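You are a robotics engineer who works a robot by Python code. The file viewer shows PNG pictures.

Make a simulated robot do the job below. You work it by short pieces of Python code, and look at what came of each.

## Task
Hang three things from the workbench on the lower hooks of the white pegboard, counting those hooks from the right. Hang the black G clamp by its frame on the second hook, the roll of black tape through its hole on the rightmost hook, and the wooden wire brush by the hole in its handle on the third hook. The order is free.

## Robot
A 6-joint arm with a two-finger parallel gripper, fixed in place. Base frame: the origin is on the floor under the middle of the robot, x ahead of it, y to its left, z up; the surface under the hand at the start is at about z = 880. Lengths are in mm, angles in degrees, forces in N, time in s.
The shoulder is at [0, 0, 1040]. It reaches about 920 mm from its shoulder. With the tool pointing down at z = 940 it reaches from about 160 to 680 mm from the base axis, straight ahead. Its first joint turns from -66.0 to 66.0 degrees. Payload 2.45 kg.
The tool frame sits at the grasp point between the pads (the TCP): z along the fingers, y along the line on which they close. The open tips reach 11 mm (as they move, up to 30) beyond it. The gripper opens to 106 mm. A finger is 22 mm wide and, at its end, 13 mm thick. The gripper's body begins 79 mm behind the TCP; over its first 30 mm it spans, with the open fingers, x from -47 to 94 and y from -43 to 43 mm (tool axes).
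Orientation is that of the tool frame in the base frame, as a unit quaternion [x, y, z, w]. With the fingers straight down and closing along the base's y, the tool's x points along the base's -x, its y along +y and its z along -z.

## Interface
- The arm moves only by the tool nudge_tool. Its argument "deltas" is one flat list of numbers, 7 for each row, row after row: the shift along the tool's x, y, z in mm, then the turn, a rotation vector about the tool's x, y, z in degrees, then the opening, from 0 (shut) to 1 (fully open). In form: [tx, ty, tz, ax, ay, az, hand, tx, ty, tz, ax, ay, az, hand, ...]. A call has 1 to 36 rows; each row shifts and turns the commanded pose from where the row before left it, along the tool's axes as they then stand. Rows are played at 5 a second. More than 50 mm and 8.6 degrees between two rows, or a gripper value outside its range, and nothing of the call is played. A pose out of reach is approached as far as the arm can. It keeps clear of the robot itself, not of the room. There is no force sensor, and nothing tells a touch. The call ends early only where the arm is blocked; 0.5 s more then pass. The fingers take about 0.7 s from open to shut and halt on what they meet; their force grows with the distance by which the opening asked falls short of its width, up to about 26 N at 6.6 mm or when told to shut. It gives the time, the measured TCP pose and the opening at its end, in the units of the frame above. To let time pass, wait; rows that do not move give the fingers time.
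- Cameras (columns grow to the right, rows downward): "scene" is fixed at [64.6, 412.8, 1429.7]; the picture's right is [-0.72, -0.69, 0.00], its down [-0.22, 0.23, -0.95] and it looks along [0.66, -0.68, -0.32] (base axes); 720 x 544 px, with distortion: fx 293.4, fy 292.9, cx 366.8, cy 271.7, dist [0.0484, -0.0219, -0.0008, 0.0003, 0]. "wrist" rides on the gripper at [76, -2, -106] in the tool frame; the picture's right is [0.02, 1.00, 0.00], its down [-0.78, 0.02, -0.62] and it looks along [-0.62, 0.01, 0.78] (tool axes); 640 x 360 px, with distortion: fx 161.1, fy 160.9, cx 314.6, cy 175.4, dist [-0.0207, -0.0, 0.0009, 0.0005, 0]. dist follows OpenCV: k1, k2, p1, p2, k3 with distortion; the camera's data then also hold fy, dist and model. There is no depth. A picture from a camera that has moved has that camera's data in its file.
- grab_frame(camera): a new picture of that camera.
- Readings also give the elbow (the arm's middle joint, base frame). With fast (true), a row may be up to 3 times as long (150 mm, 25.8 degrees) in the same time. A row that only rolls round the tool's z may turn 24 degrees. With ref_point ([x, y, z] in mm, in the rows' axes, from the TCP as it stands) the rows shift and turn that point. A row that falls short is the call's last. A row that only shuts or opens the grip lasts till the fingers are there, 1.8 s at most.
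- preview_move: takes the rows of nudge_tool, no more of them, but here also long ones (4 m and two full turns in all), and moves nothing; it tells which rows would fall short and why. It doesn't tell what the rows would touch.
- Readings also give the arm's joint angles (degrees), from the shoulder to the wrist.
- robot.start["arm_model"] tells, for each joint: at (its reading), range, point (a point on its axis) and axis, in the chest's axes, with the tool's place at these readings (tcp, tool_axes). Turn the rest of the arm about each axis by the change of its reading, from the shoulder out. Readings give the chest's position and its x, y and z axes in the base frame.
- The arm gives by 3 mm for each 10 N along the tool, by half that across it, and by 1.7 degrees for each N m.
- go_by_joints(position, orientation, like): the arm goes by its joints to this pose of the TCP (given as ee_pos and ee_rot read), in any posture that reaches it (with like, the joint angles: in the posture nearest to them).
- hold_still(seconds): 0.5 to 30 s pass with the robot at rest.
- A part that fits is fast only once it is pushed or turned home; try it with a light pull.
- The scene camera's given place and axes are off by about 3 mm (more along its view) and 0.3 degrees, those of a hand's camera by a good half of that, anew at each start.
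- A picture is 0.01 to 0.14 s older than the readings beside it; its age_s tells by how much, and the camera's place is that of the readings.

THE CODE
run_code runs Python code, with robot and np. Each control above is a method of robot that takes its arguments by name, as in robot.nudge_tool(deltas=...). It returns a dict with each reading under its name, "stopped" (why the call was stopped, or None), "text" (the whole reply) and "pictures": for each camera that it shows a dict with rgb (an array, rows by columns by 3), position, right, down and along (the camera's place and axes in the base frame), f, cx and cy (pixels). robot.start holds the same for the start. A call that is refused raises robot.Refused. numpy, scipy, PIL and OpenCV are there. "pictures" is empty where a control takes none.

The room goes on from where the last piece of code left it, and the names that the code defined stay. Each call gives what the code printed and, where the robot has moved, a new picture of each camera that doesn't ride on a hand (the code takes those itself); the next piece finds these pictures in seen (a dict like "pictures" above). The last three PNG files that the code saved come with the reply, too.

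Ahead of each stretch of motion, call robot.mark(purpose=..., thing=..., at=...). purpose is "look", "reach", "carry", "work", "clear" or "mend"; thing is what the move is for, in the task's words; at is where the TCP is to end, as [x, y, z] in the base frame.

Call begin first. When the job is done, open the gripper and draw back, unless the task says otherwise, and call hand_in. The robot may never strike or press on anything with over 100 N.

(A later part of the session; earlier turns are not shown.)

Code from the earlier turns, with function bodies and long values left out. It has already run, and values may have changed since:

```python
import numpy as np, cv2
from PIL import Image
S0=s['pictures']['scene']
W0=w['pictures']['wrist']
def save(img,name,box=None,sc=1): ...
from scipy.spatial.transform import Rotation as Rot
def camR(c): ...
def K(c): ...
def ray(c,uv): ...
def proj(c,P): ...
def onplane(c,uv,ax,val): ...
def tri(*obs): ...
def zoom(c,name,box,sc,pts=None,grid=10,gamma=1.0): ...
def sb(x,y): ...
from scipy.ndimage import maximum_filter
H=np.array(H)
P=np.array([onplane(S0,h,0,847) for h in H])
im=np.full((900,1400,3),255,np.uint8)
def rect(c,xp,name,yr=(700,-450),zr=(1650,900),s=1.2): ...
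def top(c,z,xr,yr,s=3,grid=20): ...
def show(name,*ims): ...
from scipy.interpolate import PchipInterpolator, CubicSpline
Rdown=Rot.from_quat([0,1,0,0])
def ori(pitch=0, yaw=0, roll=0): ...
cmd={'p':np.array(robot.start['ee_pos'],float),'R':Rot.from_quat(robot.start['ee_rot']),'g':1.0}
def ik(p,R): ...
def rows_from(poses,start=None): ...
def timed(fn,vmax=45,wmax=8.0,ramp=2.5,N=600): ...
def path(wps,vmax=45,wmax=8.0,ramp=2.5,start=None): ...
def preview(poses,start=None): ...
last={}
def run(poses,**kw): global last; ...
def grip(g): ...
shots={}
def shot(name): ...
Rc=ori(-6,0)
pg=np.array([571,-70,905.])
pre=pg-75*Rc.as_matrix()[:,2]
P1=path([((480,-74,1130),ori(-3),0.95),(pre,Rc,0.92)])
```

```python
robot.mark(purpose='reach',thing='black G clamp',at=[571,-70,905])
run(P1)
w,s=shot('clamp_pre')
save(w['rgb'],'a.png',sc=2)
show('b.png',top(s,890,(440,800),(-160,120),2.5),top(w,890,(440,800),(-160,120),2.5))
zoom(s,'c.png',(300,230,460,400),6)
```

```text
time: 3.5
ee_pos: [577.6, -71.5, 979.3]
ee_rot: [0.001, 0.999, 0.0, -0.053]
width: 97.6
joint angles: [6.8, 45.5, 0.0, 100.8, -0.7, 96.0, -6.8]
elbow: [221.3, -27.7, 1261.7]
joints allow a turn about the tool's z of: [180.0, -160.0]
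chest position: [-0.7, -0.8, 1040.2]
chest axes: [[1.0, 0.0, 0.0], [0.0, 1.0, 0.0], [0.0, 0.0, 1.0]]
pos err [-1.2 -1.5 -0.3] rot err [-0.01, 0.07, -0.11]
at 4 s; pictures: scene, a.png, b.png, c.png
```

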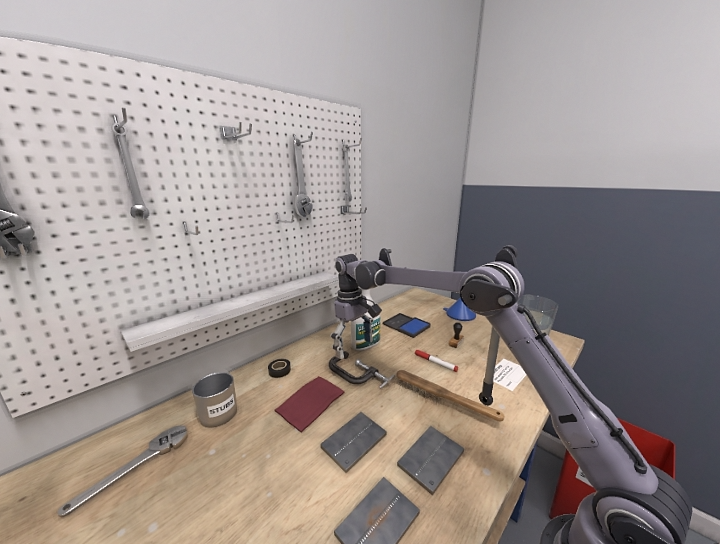

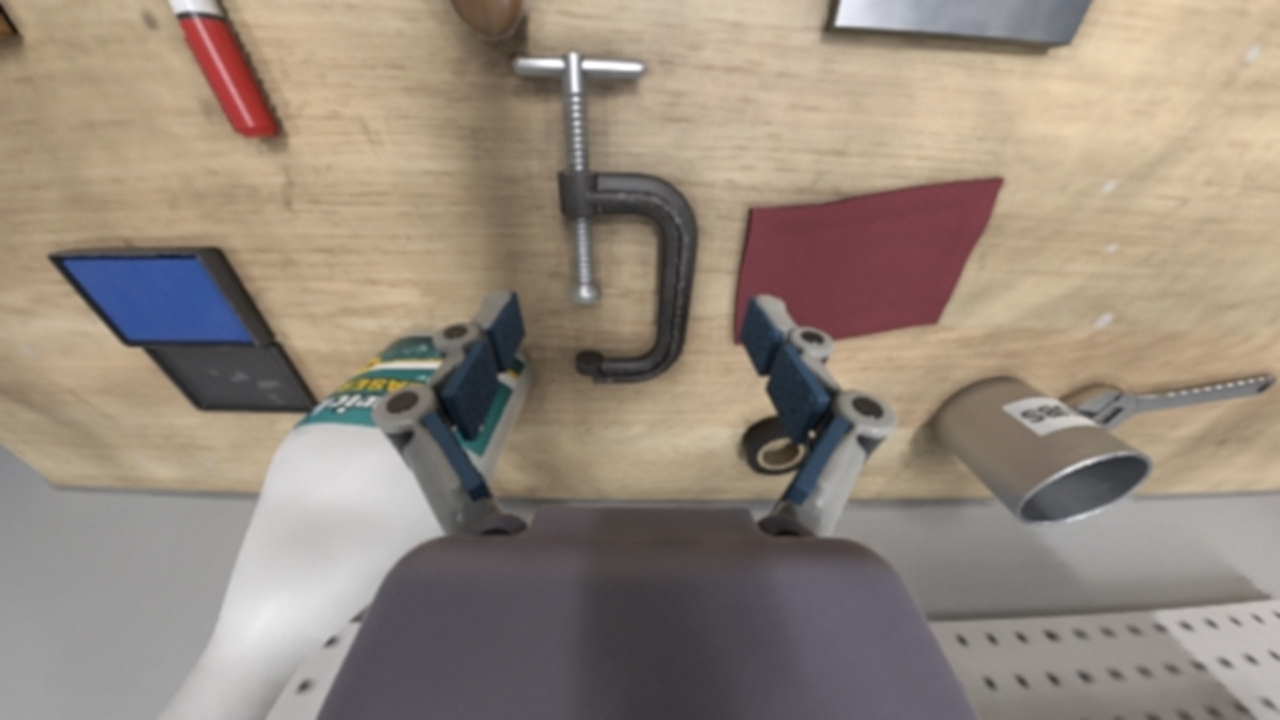

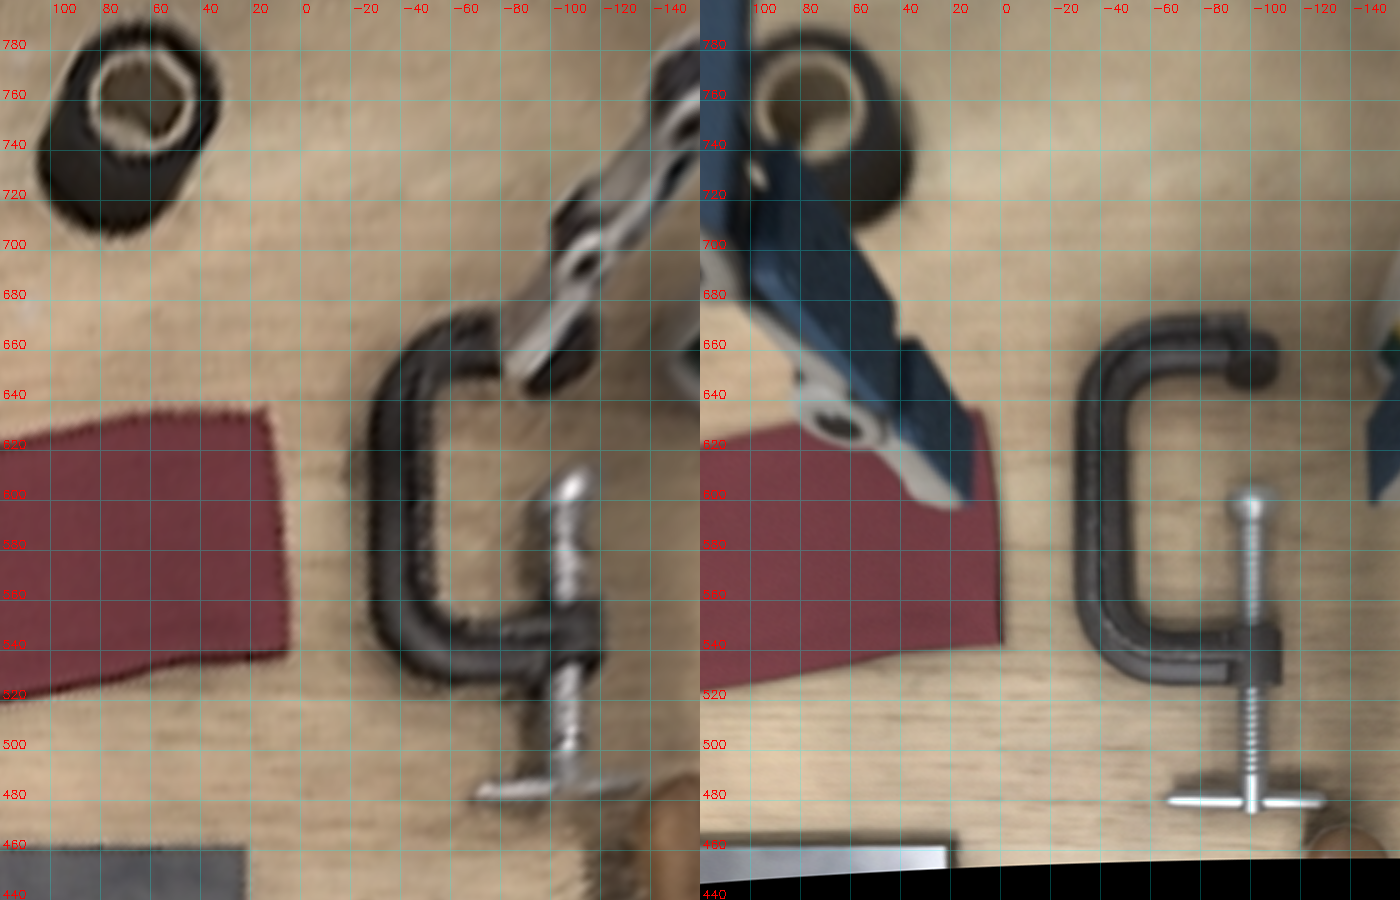

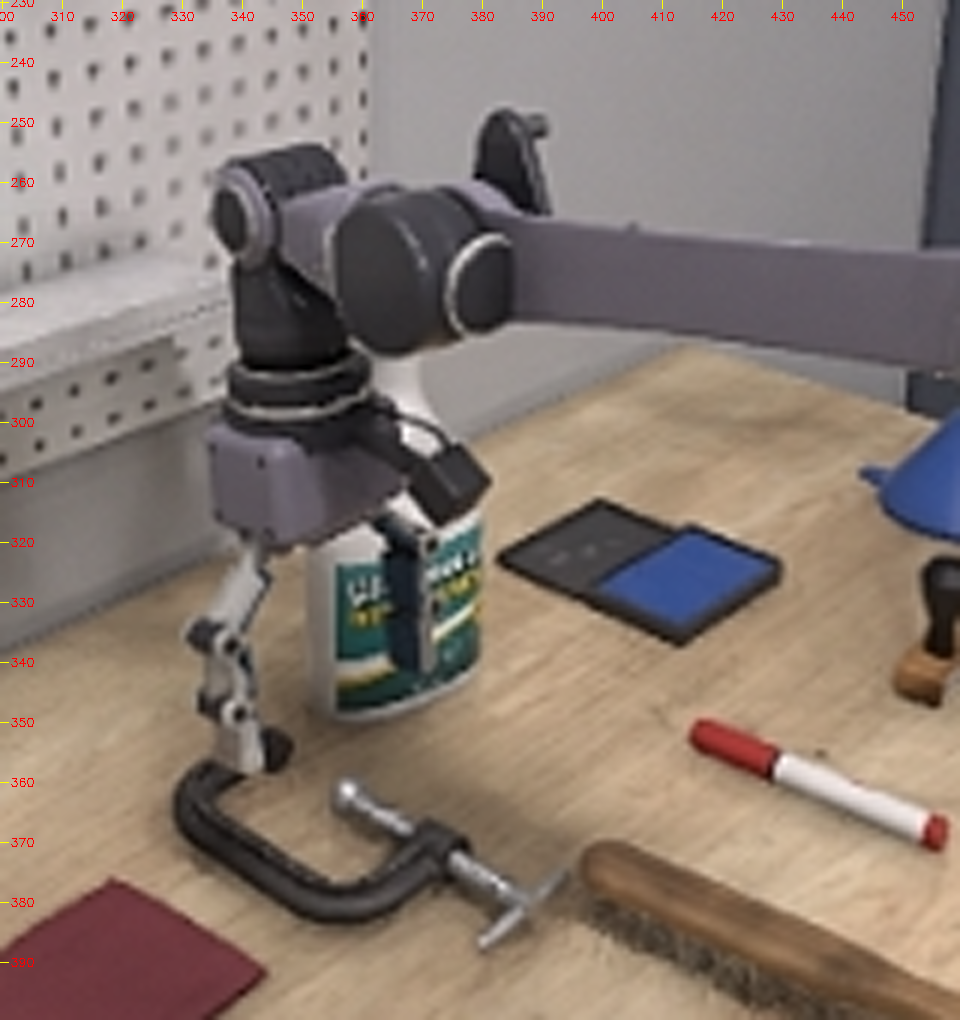

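```python
def toolcam(sh):
    c=dict(sh['w']);Ri=sh['R'].inv()
    c['position']=Ri.apply(c['position']-sh['p'])
    for k in('right','down','along'):c[k]=Ri.apply(c[k])
    return c
np.set_printoptions(precision=2,suppress=True)
for n in shots:
    c=toolcam(shots[n]);print(n,c['position'],c['right'],c['down'],c['along'])
zoom(shots['start']['w'],'a.png',(200,130,440,240),6)
zoom(shots['clamp_pre']['w'],'b.png',(200,130,440,240),6)
c=toolcam(shots['start'])
for uv in [(250.5,148.3),(383,150.3)]: print(onplane(c,uv,0,11))
c=toolcam(shots['clamp_pre'])
for uv in [(257.3,145.3),(376,147.3)]: print(onplane(c,uv,0,11))
w=shots['clamp_pre']['w']
for k,a,b in [('T',sb(688,408),(286.3,33)),('pad',sb(541,313),(293,147)),('red c2',sb(471,460),(375.5,104)),('red c3',sb(258,660),(501,88.5)),('red c4',sb(124,551),(469,161))]:
    print(k,*tri((S0,a),(w,b)))
```

```text
start [  76.8   -1.9 -105.5] [ 0.02  1.   -0.  ] [-0.78  0.02 -0.62] [-0.62  0.01  0.78]
clamp_pre [  75.14   -1.64 -107.96] [ 0.02  1.   -0.  ] [-0.78  0.02 -0.62] [-0.62  0.02  0.78]
[ 11.   -53.47  12.23]
[11.  56.8 12.9]
[ 11.   -47.38  11.17]
[11.   51.41 11.95]
T [481.06 -99.96 892.95] [0.52 0.52]
pad [596.1  -99.64 895.61] [1.03 1.03]
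red c2 [543.47   1.92 884.92] [0.12 0.12]
red c3 [520.65 148.47 884.05] [0.63 0.63]
red c4 [616.81 158.21 886.52] [0.07 0.07]
at 4 s; pictures: a.png, b.png
```

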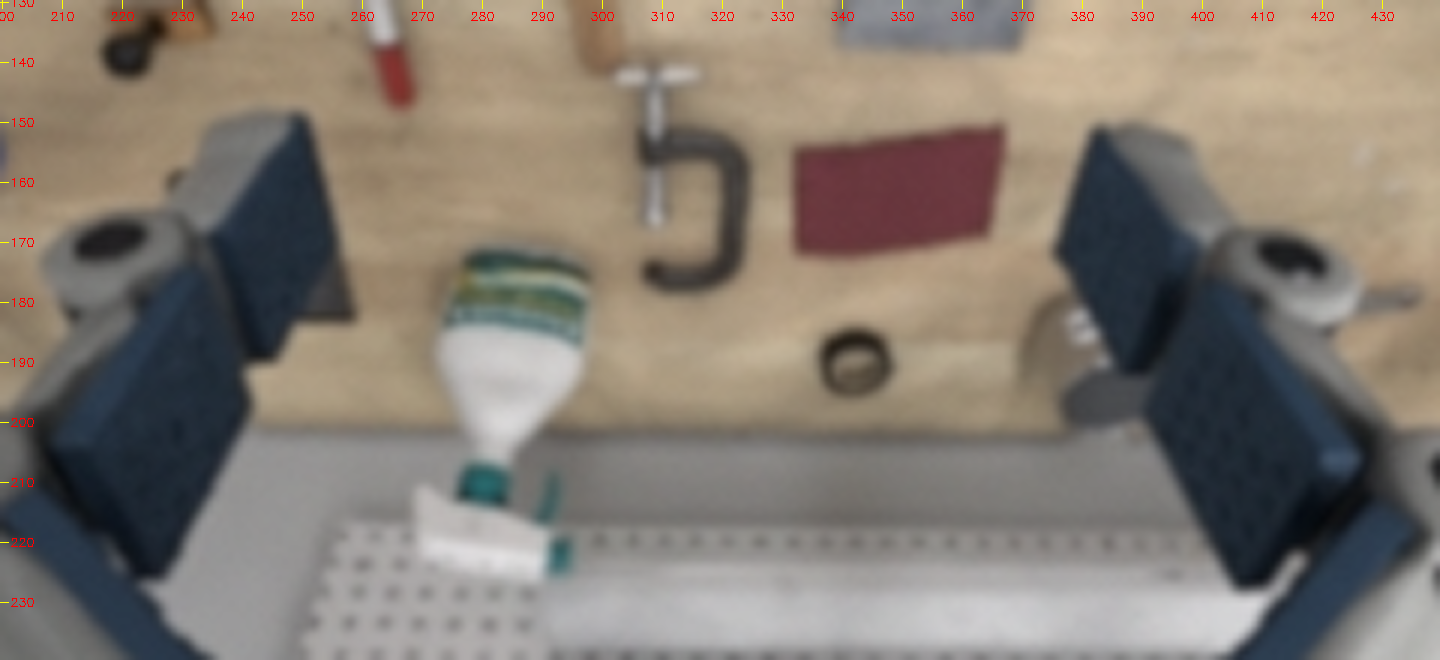

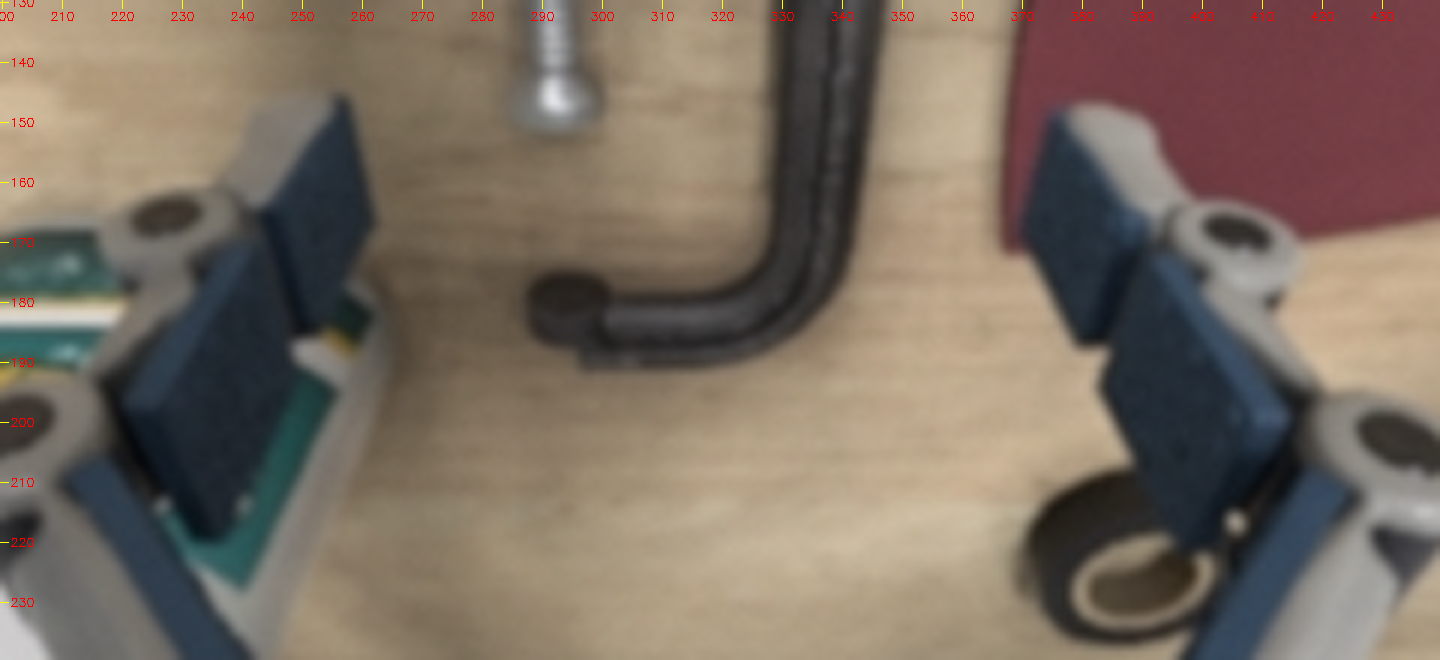

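```python
cmd['p']=cmd['p']+np.array([258.3,-82.9,1373.1])-np.array(robot.start['ee_pos'])
shots['start']['cp']=np.array([258.3,-82.9,1373.1]);shots['start']['cR']=Rdown
shots['clamp_pre']['cp']=cmd['p'].copy();shots['clamp_pre']['cR']=cmd['R']
def shot(name):
    w=robot.grab_frame(camera='wrist')['pictures']['wrist'];s=robot.grab_frame(camera='scene')['pictures']['scene']
    shots[name]=dict(w=w,s=s,p=np.array(last['ee_pos'],float),R=Rot.from_quat(last['ee_rot']),width=last['width'],cp=cmd['p'].copy(),cR=cmd['R'],q=last['joint angles'])
    return w,s
pg=np.array([572,-68,907.])
robot.mark(purpose='reach',thing='black G clamp',at=pg.tolist())
P=path([(pg,Rc,0.88)],vmax=25,ramp=2)
P+= [(pg,Rc,0.5)]
run(P)
w,s=shot('clamp_grip')
save(w['rgb'],'a.png',sc=2)
zoom(s,'c.png',(300,280,420,410),7)
```

```text
time: 5.4
ee_pos: [572.6, -68.1, 906.4]
ee_rot: [0.001, 0.999, 0.0, -0.052]
width: 76.3
joint angles: [6.5, 49.0, 0.0, 113.2, -0.7, 96.0, -6.5]
elbow: [233.2, -27.0, 1243.7]
joints allow a turn about the tool's z of: [170.0, -160.0]
chest position: [-0.7, -0.8, 1040.2]
chest axes: [[1.0, 0.0, 0.0], [0.0, 1.0, 0.0], [0.0, 0.0, 1.0]]
pos err [ 0.6 -0.1 -0.6] rot err [-0.01, -0.04, -0.11]
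at 5 s; pictures: scene, a.png, c.png
```

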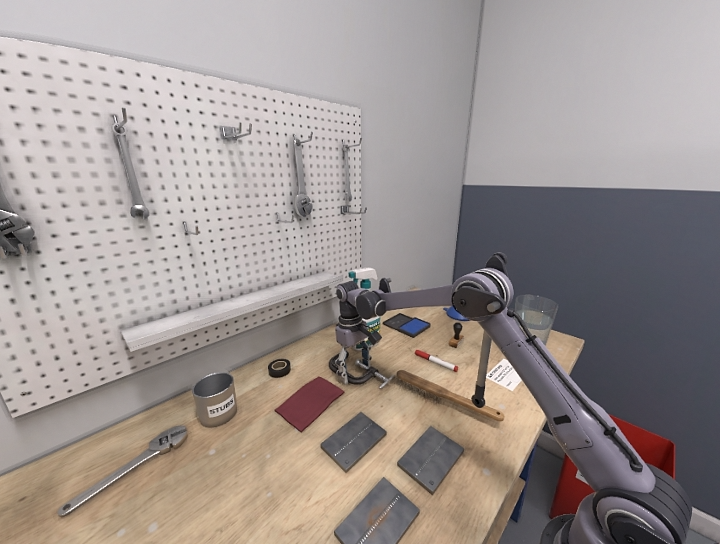

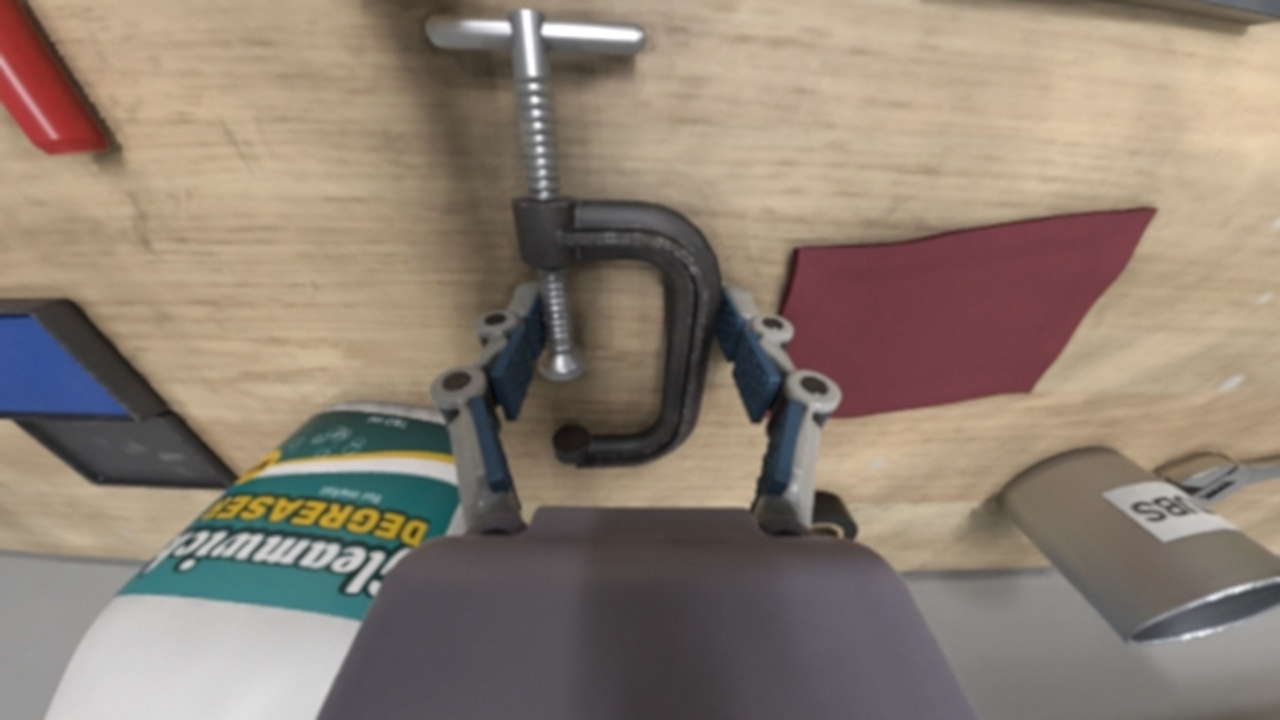

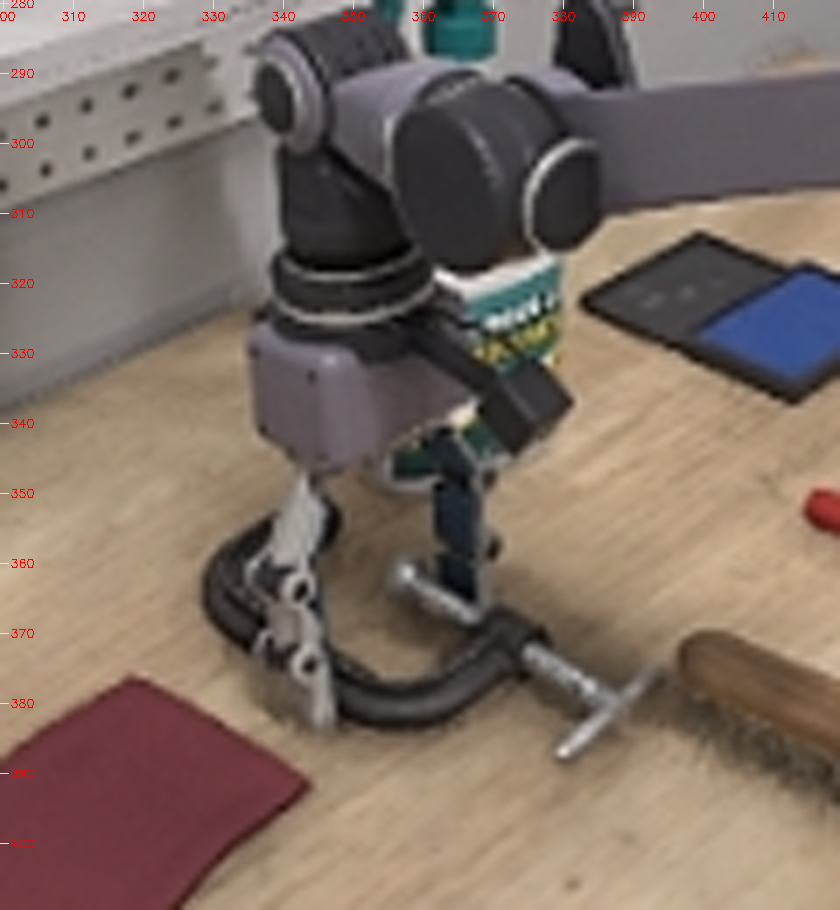

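```python
Rh=ori(84,0)
robot.mark(purpose='carry',thing='black G clamp',at=[772,-14,1226])
P=path([((573,-66,960),ori(-3),0.5),((598,-42,1120),ori(42),0.5),((692,-14,1253),Rh,0.5)],vmax=36,wmax=7)
preview(P)
for p,R,g in P[::3]+P[-1:]: print(p,ik(p,R))
run(P)
w,s=shot('clamp_hook_pre')
save(w['rgb'],'a.png',sc=2)
zoom(s,'c.png',(230,150,420,310),6)
```

```text
17 rows; max step 34.8 6.8
every row is in reach
[572.02 -67.89 913.95] [  6.51  48.21 112.28  -0.67  95.86  -6.54 508.79]
[ 575.84  -62.08 1001.95] [  6.34  35.74 103.23   0.47  85.79  -6.35 499.08]
[ 585.58  -51.8  1066.78] [  6.01  21.15 101.74   2.73  65.63  -6.6  457.89]
[ 601.04  -40.22 1129.88] [  5.2   11.29 101.15   5.14  45.44  -7.31 425.11]
[ 639.49  -26.94 1197.22] [  3.55   9.72 101.02   7.58  25.16  -8.37 419.78]
[ 687.93  -14.95 1249.21] [  1.85  15.41 102.56  14.02   7.58 -14.14 435.  ]
[ 692.  -14. 1253.] [  1.72  16.09 102.67  15.91   6.24 -16.   437.05]
time: 9.3
ee_pos: [692.6, -12.9, 1254.2]
ee_rot: [0.0, 0.744, -0.001, 0.669]
width: 53.7
joint angles: [1.6, 16.0, 0.0, 102.6, 15.6, 6.3, -15.8]
elbow: [84.9, -4.3, 1344.1]
joints allow a turn about the tool's z of: [190.0, -160.0]
chest position: [-0.7, -0.8, 1040.2]
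chest axes: [[1.0, 0.0, 0.0], [0.0, 1.0, 0.0], [0.0, 0.0, 1.0]]
pos err [0.6 1.1 1.2] rot err [-0.09, 0.08, -0.08]
at 9 s; pictures: scene, a.png, c.png
```

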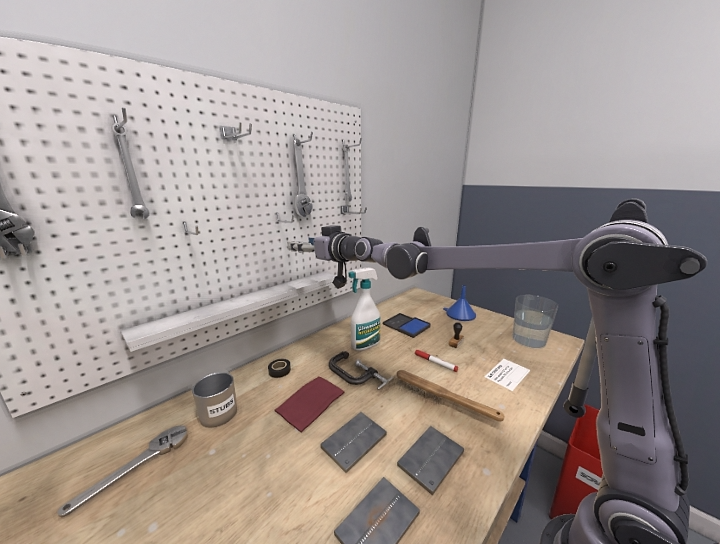

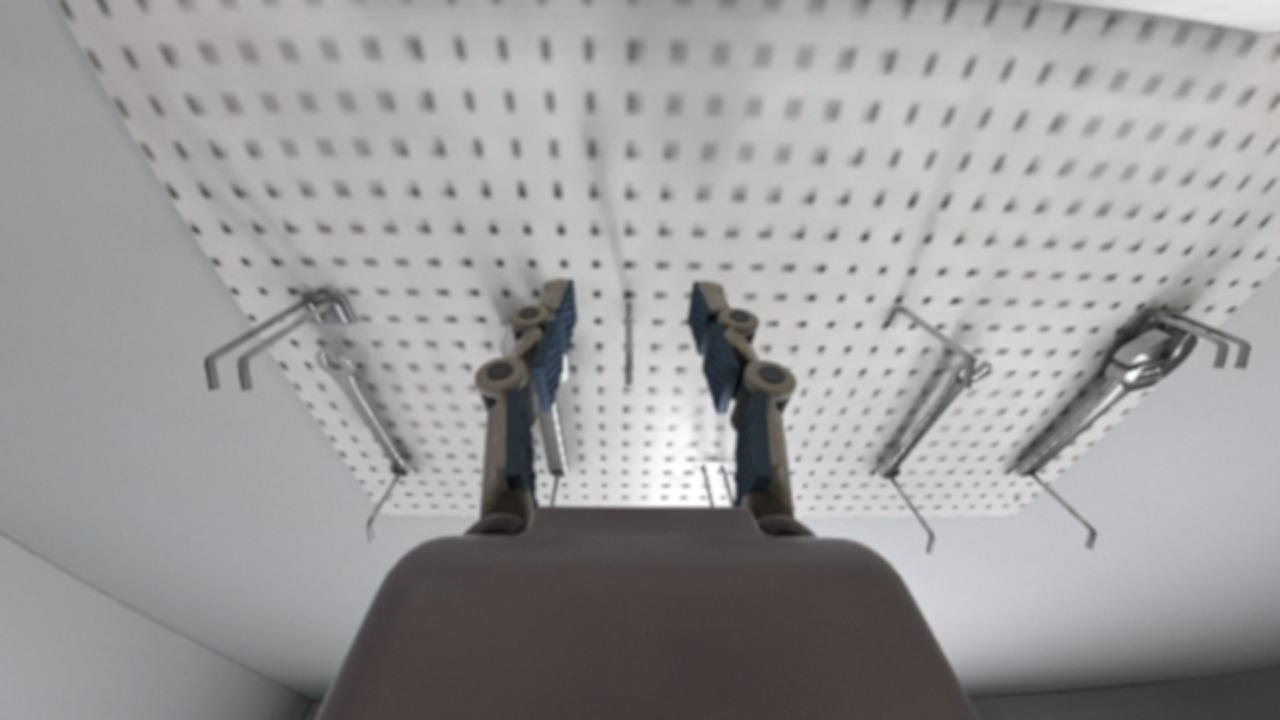

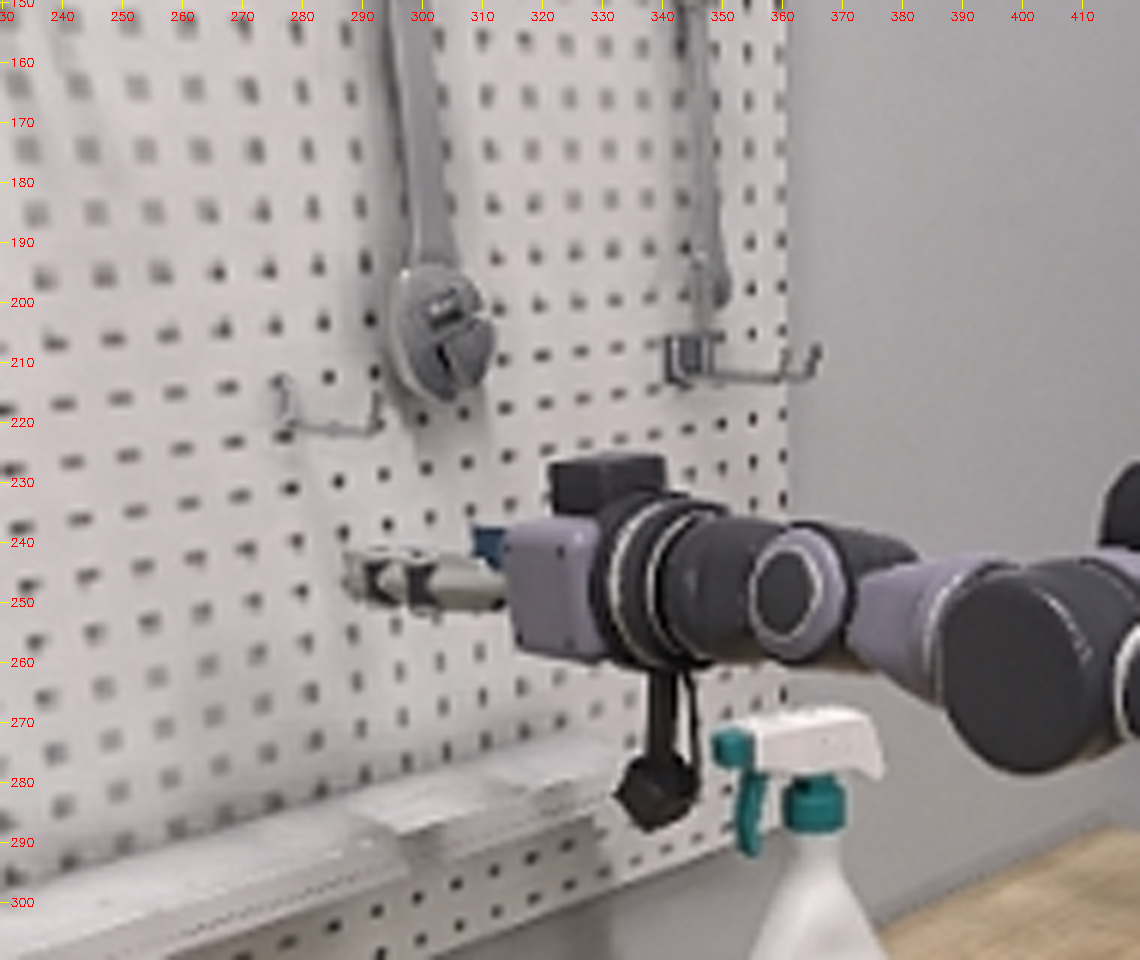

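```python
s1=shots['clamp_hook_pre']['s']
show('a.png',top(S0,890,(440,700),(-160,0),4),top(s1,890,(440,700),(-160,0),4))
zoom(shots['clamp_grip']['w'],'b.png',(230,90,410,240),7,gamma=0.7)
zoom(shots['clamp_grip']['s'],'c.png',(325,340,400,395),16,gamma=0.8)
CAM=np.array([76,-2,-106.])
def wcam(n):
    sh=shots[n];c=dict(sh['w']);c['position']=sh['cp']+sh['cR'].apply(CAM);return c
a,b=wcam('clamp_pre'),wcam('clamp_grip')
for k,u,v in [('red c2',(375.5,104),(397.5,123.5)),('red c3',(501,88.5),(578.5,104)),('red c4',(469,161),(515,196)),('T',(286.3,33),(264,17)),('Tr',(322,34),(322.5,19.5)),('Tl',(257,32.5),(212.5,15))]:
    print(k,*tri((a,u),(b,v)))
```

```text
red c2 [544.44   6.34 872.01] [0.56 0.56]
red c3 [519.94 144.25 886.67] [0.89 0.89]
red c4 [615.67 156.69 885.83] [0.15 0.15]
T [481.77 -98.16 902.43] [0.84 0.84]
Tr [485.77 -66.79 921.56] [0.12 0.12]
Tl [ 482.51 -123.26  908.04] [0.94 0.94]
at 9 s; pictures: a.png, b.png, c.png
```

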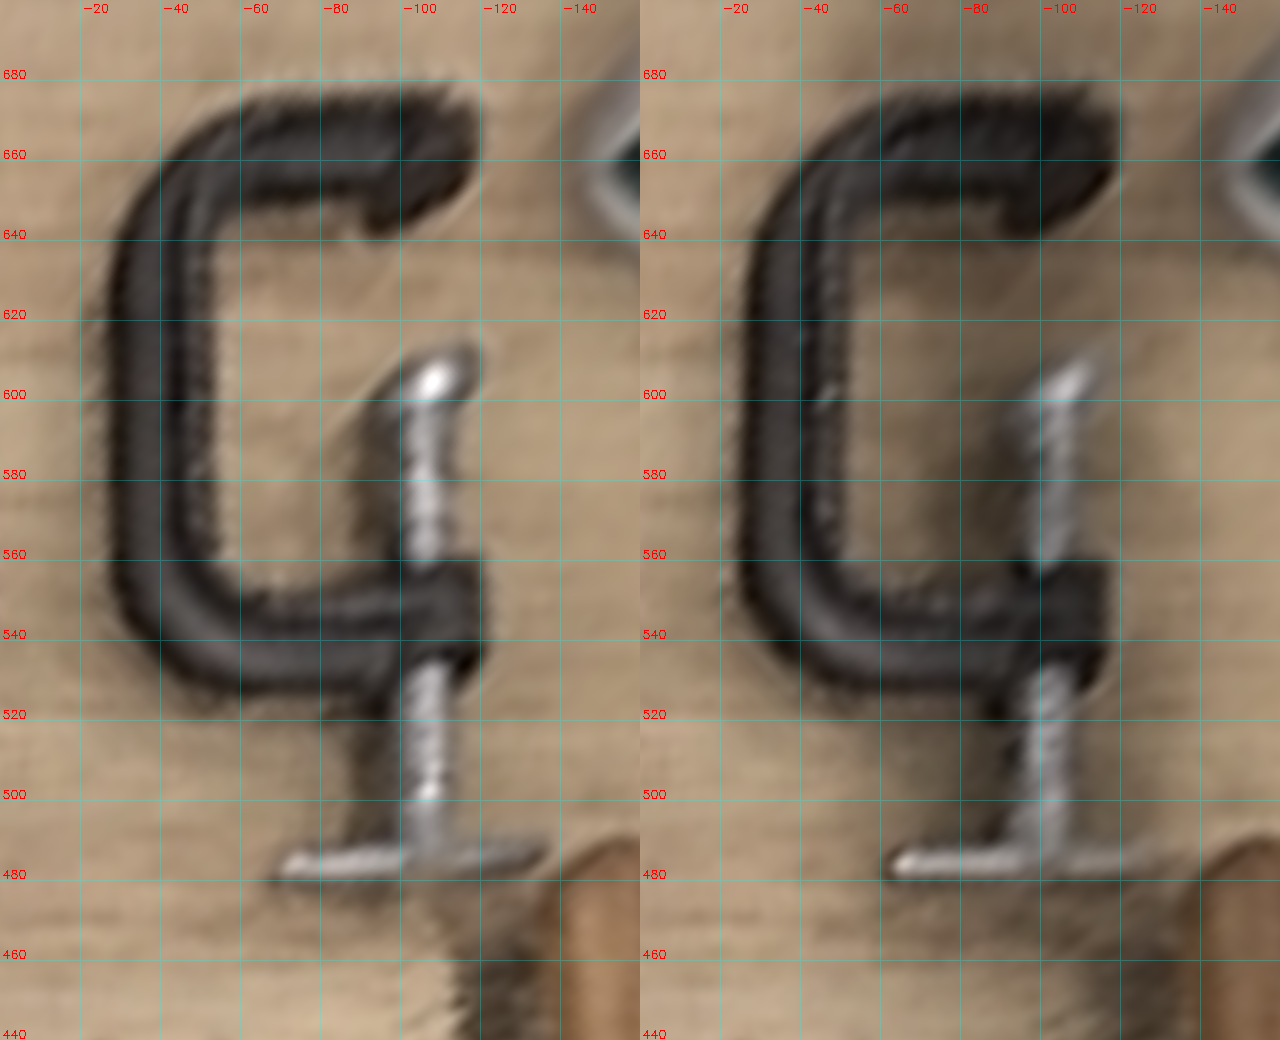

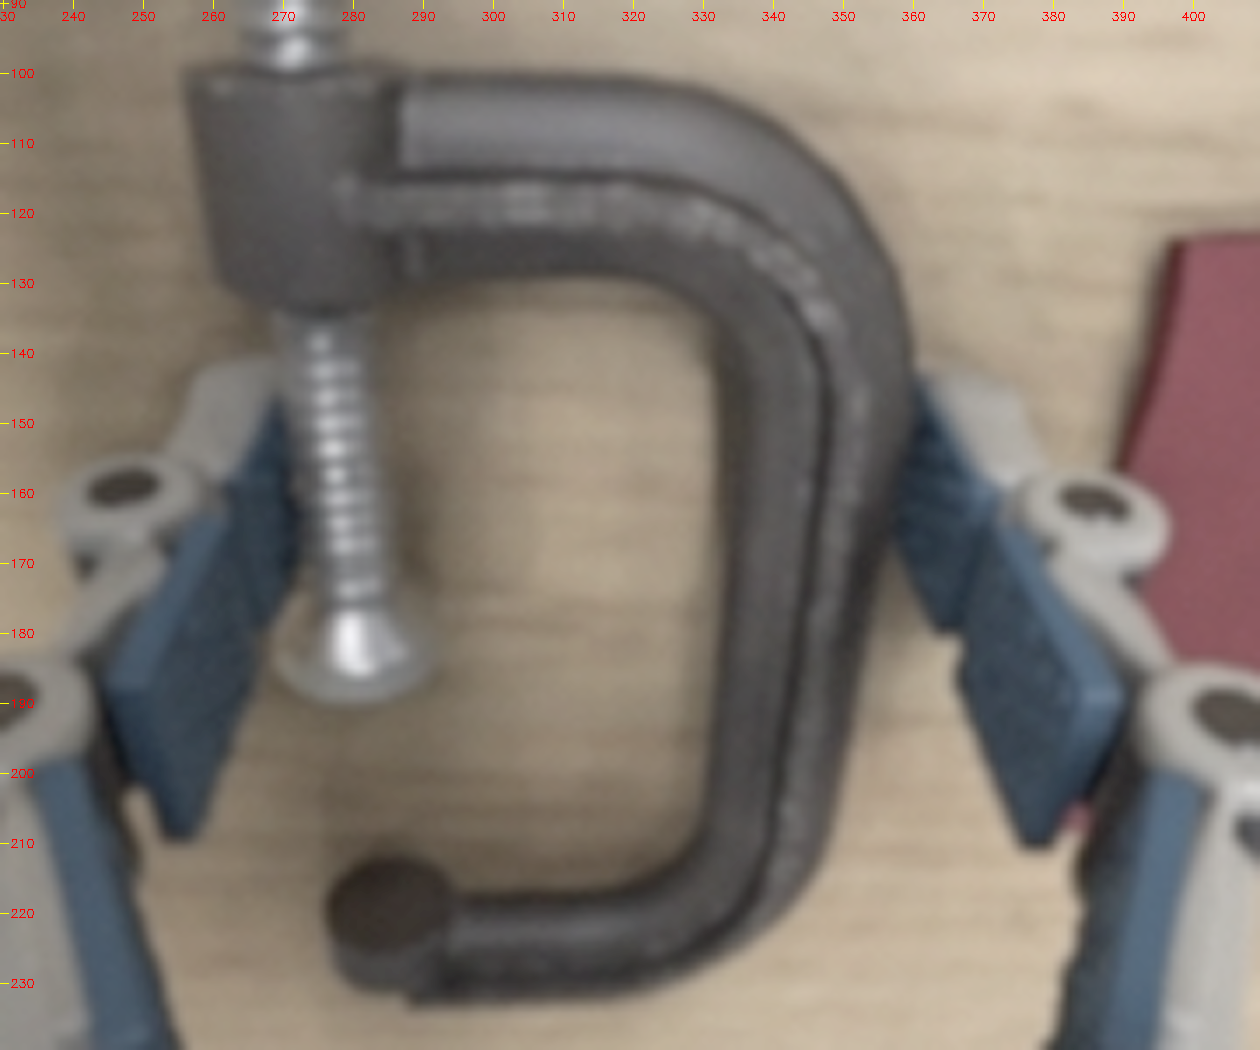

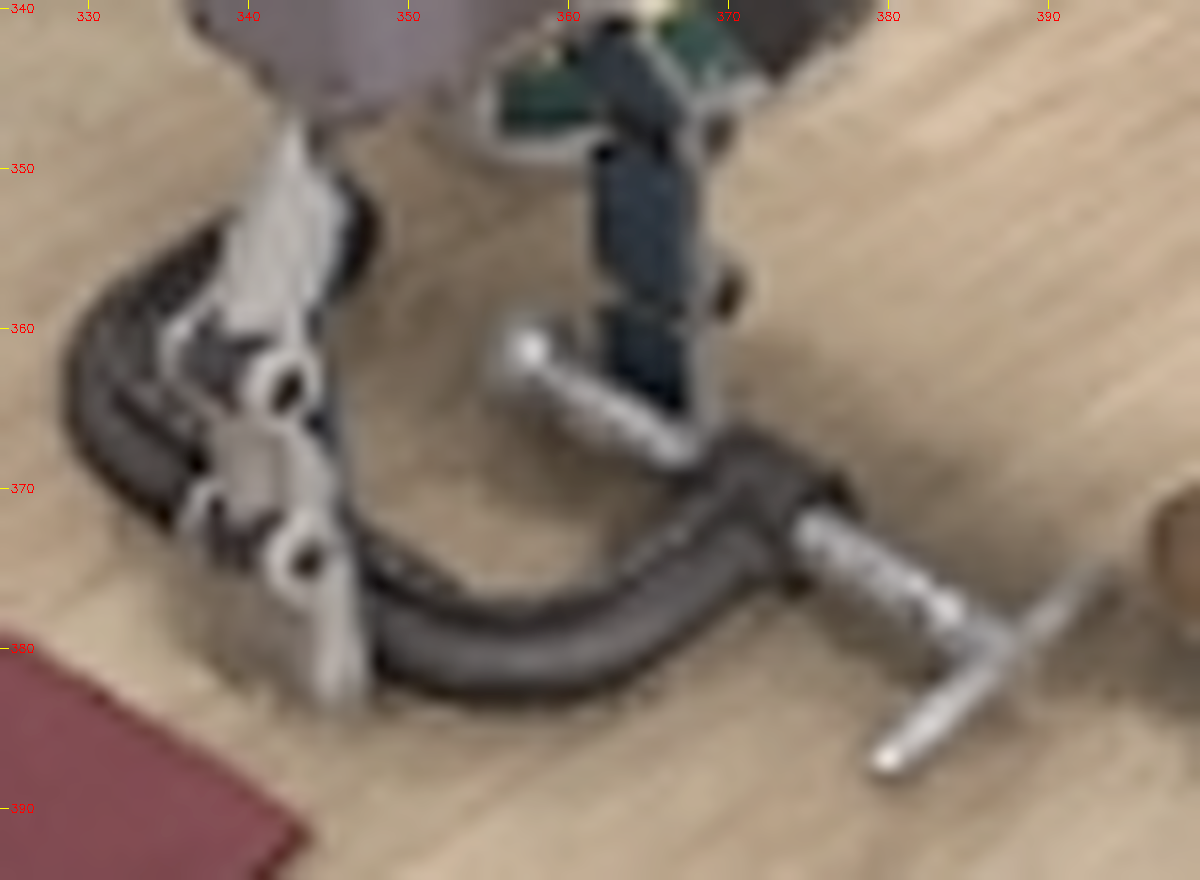

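```python
ct=toolcam(shots['start']);ct['position']=CAM.copy()
for n,uvs,wd in [('start',[(250.5,148.3),(383,150.3)],106.1),('clamp_pre',[(257.3,145.3),(376,147.3)],97.6),('clamp_grip',[(269.5,141),(361,143)],76.3),('clamp_hook_pre',[(286.5,139.5),(347.5,140.7)],53.7)]:
    print(n,wd,[onplane(ct,uv,0,11) for uv in uvs])
sh=shots['clamp_grip']
for z in (18,20,22,24,26,28):
    print(z,proj(S0,sh['cp']+sh['cR'].apply([11,38+6,z])),proj(S0,sh['cp']+sh['cR'].apply([-11,38+6,z])))
w=shots['clamp_hook_pre']['w']
zoom(w,'a.png',(90,120,330,220),6)
zoom(w,'b.png',(400,120,640,220),6)
zoom(w,'c.png',(230,120,410,230),7,gamma=0.7)
```

```text
start 106.1 [array([ 11.  , -52.94,  10.29]), array([11.  , 55.99, 10.96])]
clamp_pre 97.6 [array([ 11.  , -48.86,  15.59]), array([11.  , 51.63, 15.9 ])]
clamp_grip 76.3 [array([ 11.  , -40.41,  23.87]), array([11.  , 40.46, 23.29])]
clamp_hook_pre 53.7 [array([ 11.  , -25.9 ,  27.38]), array([11.  , 29.1 , 27.27])]
18 [347.   382.12] [341.64 379.06]
20 [347.07 382.77] [341.71 379.7 ]
22 [347.14 383.42] [341.78 380.34]
24 [347.21 384.07] [341.85 380.98]
26 [347.27 384.72] [341.92 381.61]
28 [347.34 385.36] [341.99 382.25]
at 9 s; pictures: a.png, b.png, c.png
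```

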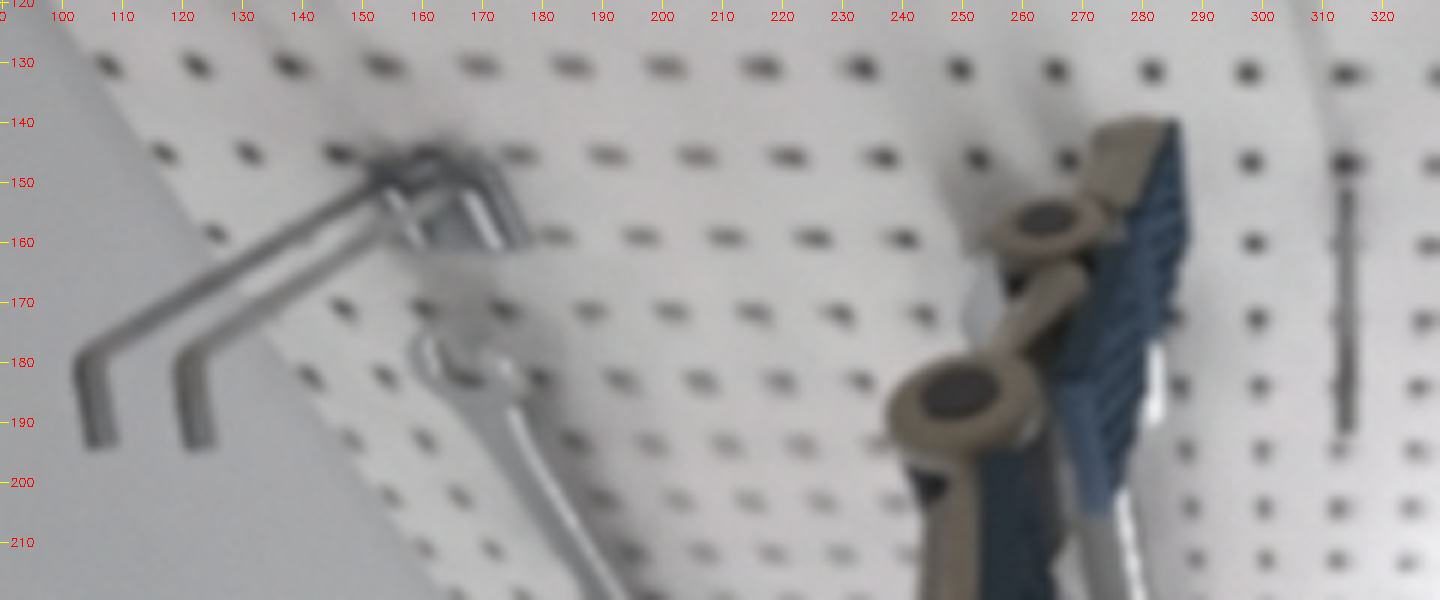

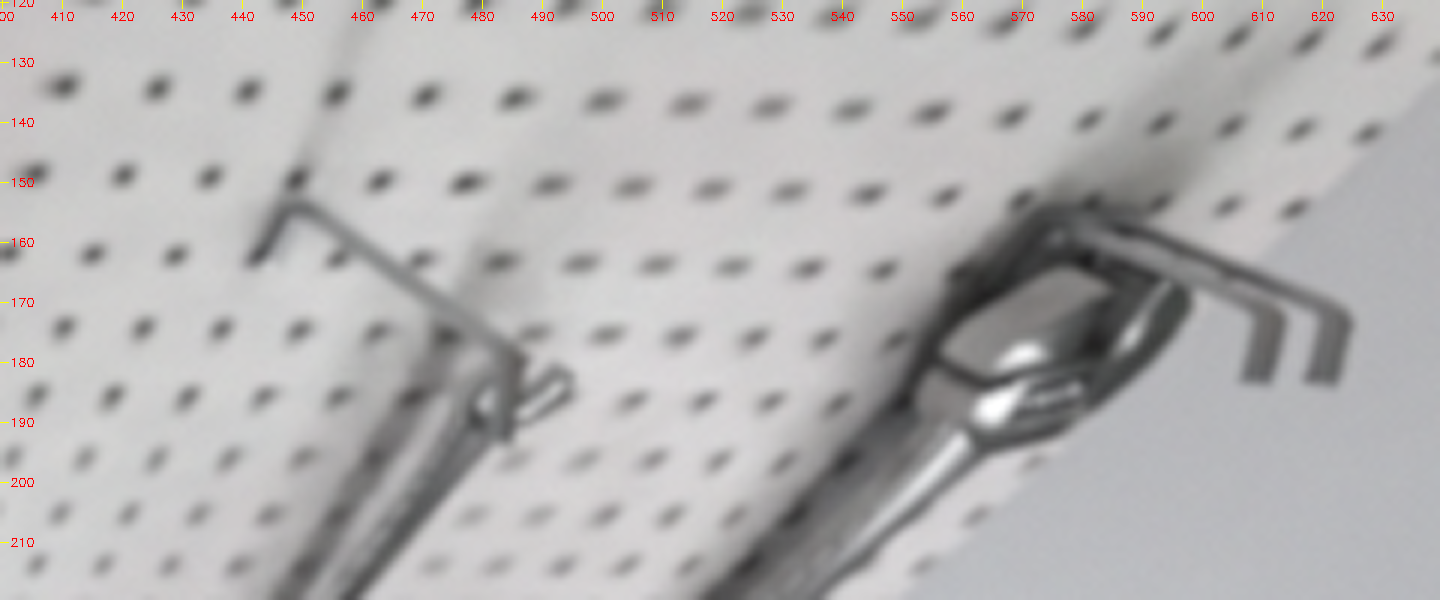

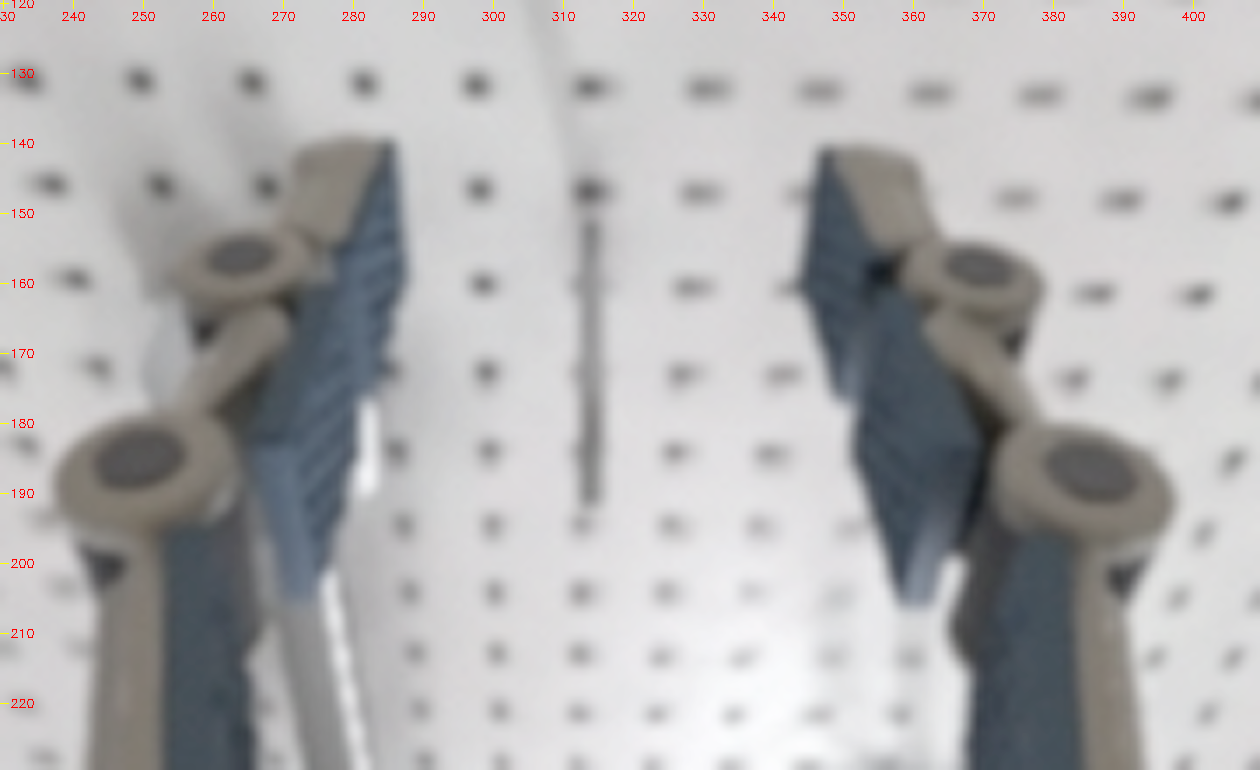

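```python
def holes(c,mask=None,thr=14,k=11,rad=3):
    g=cv2.cvtColor(c['rgb'],cv2.COLOR_RGB2GRAY).astype(np.float32)
    bg=cv2.medianBlur(g.astype(np.uint8),k).astype(np.float32)
    d=cv2.GaussianBlur(bg-g,(0,0),1.2)
    m=(d==maximum_filter(d,7))&(d>thr)&(bg>120)
    if mask is not None: m&=mask>0
    out=[];yy,xx=np.mgrid[-rad:rad+1,-rad:rad+1]
    for v,u in zip(*np.nonzero(m)):
        if u<rad+2 or v<rad+2 or u>g.shape[1]-rad-3 or v>g.shape[0]-rad-3: continue
        uu,vv=float(u),float(v)
        for it in range(3):
            wv=np.clip(cv2.getRectSubPix(bg-g,(2*rad+1,2*rad+1),(uu,vv))-6,0,None)
            if wv.sum()<1:break
            uu+=(wv*xx).sum()/wv.sum();vv+=(wv*yy).sum()/wv.sum()
        out.append((uu,vv))
    return np.array(out)
def rays(c,uv):
    p=cv2.undistortPointsIter(np.array(uv,float).reshape(-1,1,2),K(c),np.array(c['dist'],float),None,None,(3,100,1e-9))[:,0]
    return np.c_[p,np.ones(len(p))]@camR(c)
def planes(c,uv,ax,val):
    d=rays(c,uv);o=np.array(c['position']);return o+d*((val-o[ax])/d[:,ax])[:,None]
c=wcam('clamp_hook_pre');Hh=holes(c,k=17,rad=5);Hh=Hh[Hh[:,1]<200]
P=planes(c,Hh,0,827)
for ax in (1,2):
    ps=np.arange(22,30,0.01); sc=[abs(np.exp(2j*np.pi*P[:,ax]/p).mean()) for p in ps]; p=ps[np.argmax(sc)]
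    print(ax,p,max(sc),np.angle(np.exp(2j*np.pi*P[:,ax]/p).mean())/2/np.pi*p)
rect(c,827,'a.png')
# table height from wood texture
def topraw(c,z,xr,yr,s=1):
    xs=np.arange(xr[1],xr[0],-1/s);ys=np.arange(yr[1],yr[0],-1/s)
    Y,X=np.meshgrid(ys,xs);uv=proj(c,np.c_[X.ravel(),Y.ravel(),np.full(X.size,z)]).reshape(*Y.shape,2).astype(np.float32)
    g=cv2.remap(cv2.cvtColor(c['rgb'],cv2.COLOR_RGB2GRAY).astype(np.float32),uv[...,0],uv[...,1],cv2.INTER_CUBIC)
    return cv2.GaussianBlur(g,(0,0),1)-cv2.GaussianBlur(g,(0,0),5)
a,b=wcam('clamp_pre'),wcam('clamp_grip')
for xr,yr in [((480,515),(20,150)),((515,550),(-230,-130)),((480,600),(180,240)),((480,530),(-50,0))]:
    zs=np.arange(868,894,1.);sc=[np.corrcoef(topraw(a,z,xr,yr).ravel(),topraw(b,z,xr,yr).ravel())[0,1] for z in zs]
    print(xr,yr,zs[np.argmax(sc)],max(sc))
show('b.png',top(a,882,(440,700),(-260,260),1.3),top(b,882,(440,700),(-260,260),1.3))
show('c.png',top(shots['clamp_grip']['s'],890,(440,700),(-160,0),4),top(s1,890,(440,700),(-160,0),4))
```

```text
1 25.33000000000052 0.8927351229326576 11.745190816567602
2 25.360000000000525 0.8354595407200385 -2.945367867867608
(480, 515) (20, 150) 883.0 0.4474684154991802
(515, 550) (-230, -130) 868.0 0.6096446106882234
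(480, 600) (180, 240) 875.0 0.15167777942410274
(480, 530) (-50, 0) 877.0 0.672217362504718
at 9 s; pictures: a.png, b.png, c.png
```

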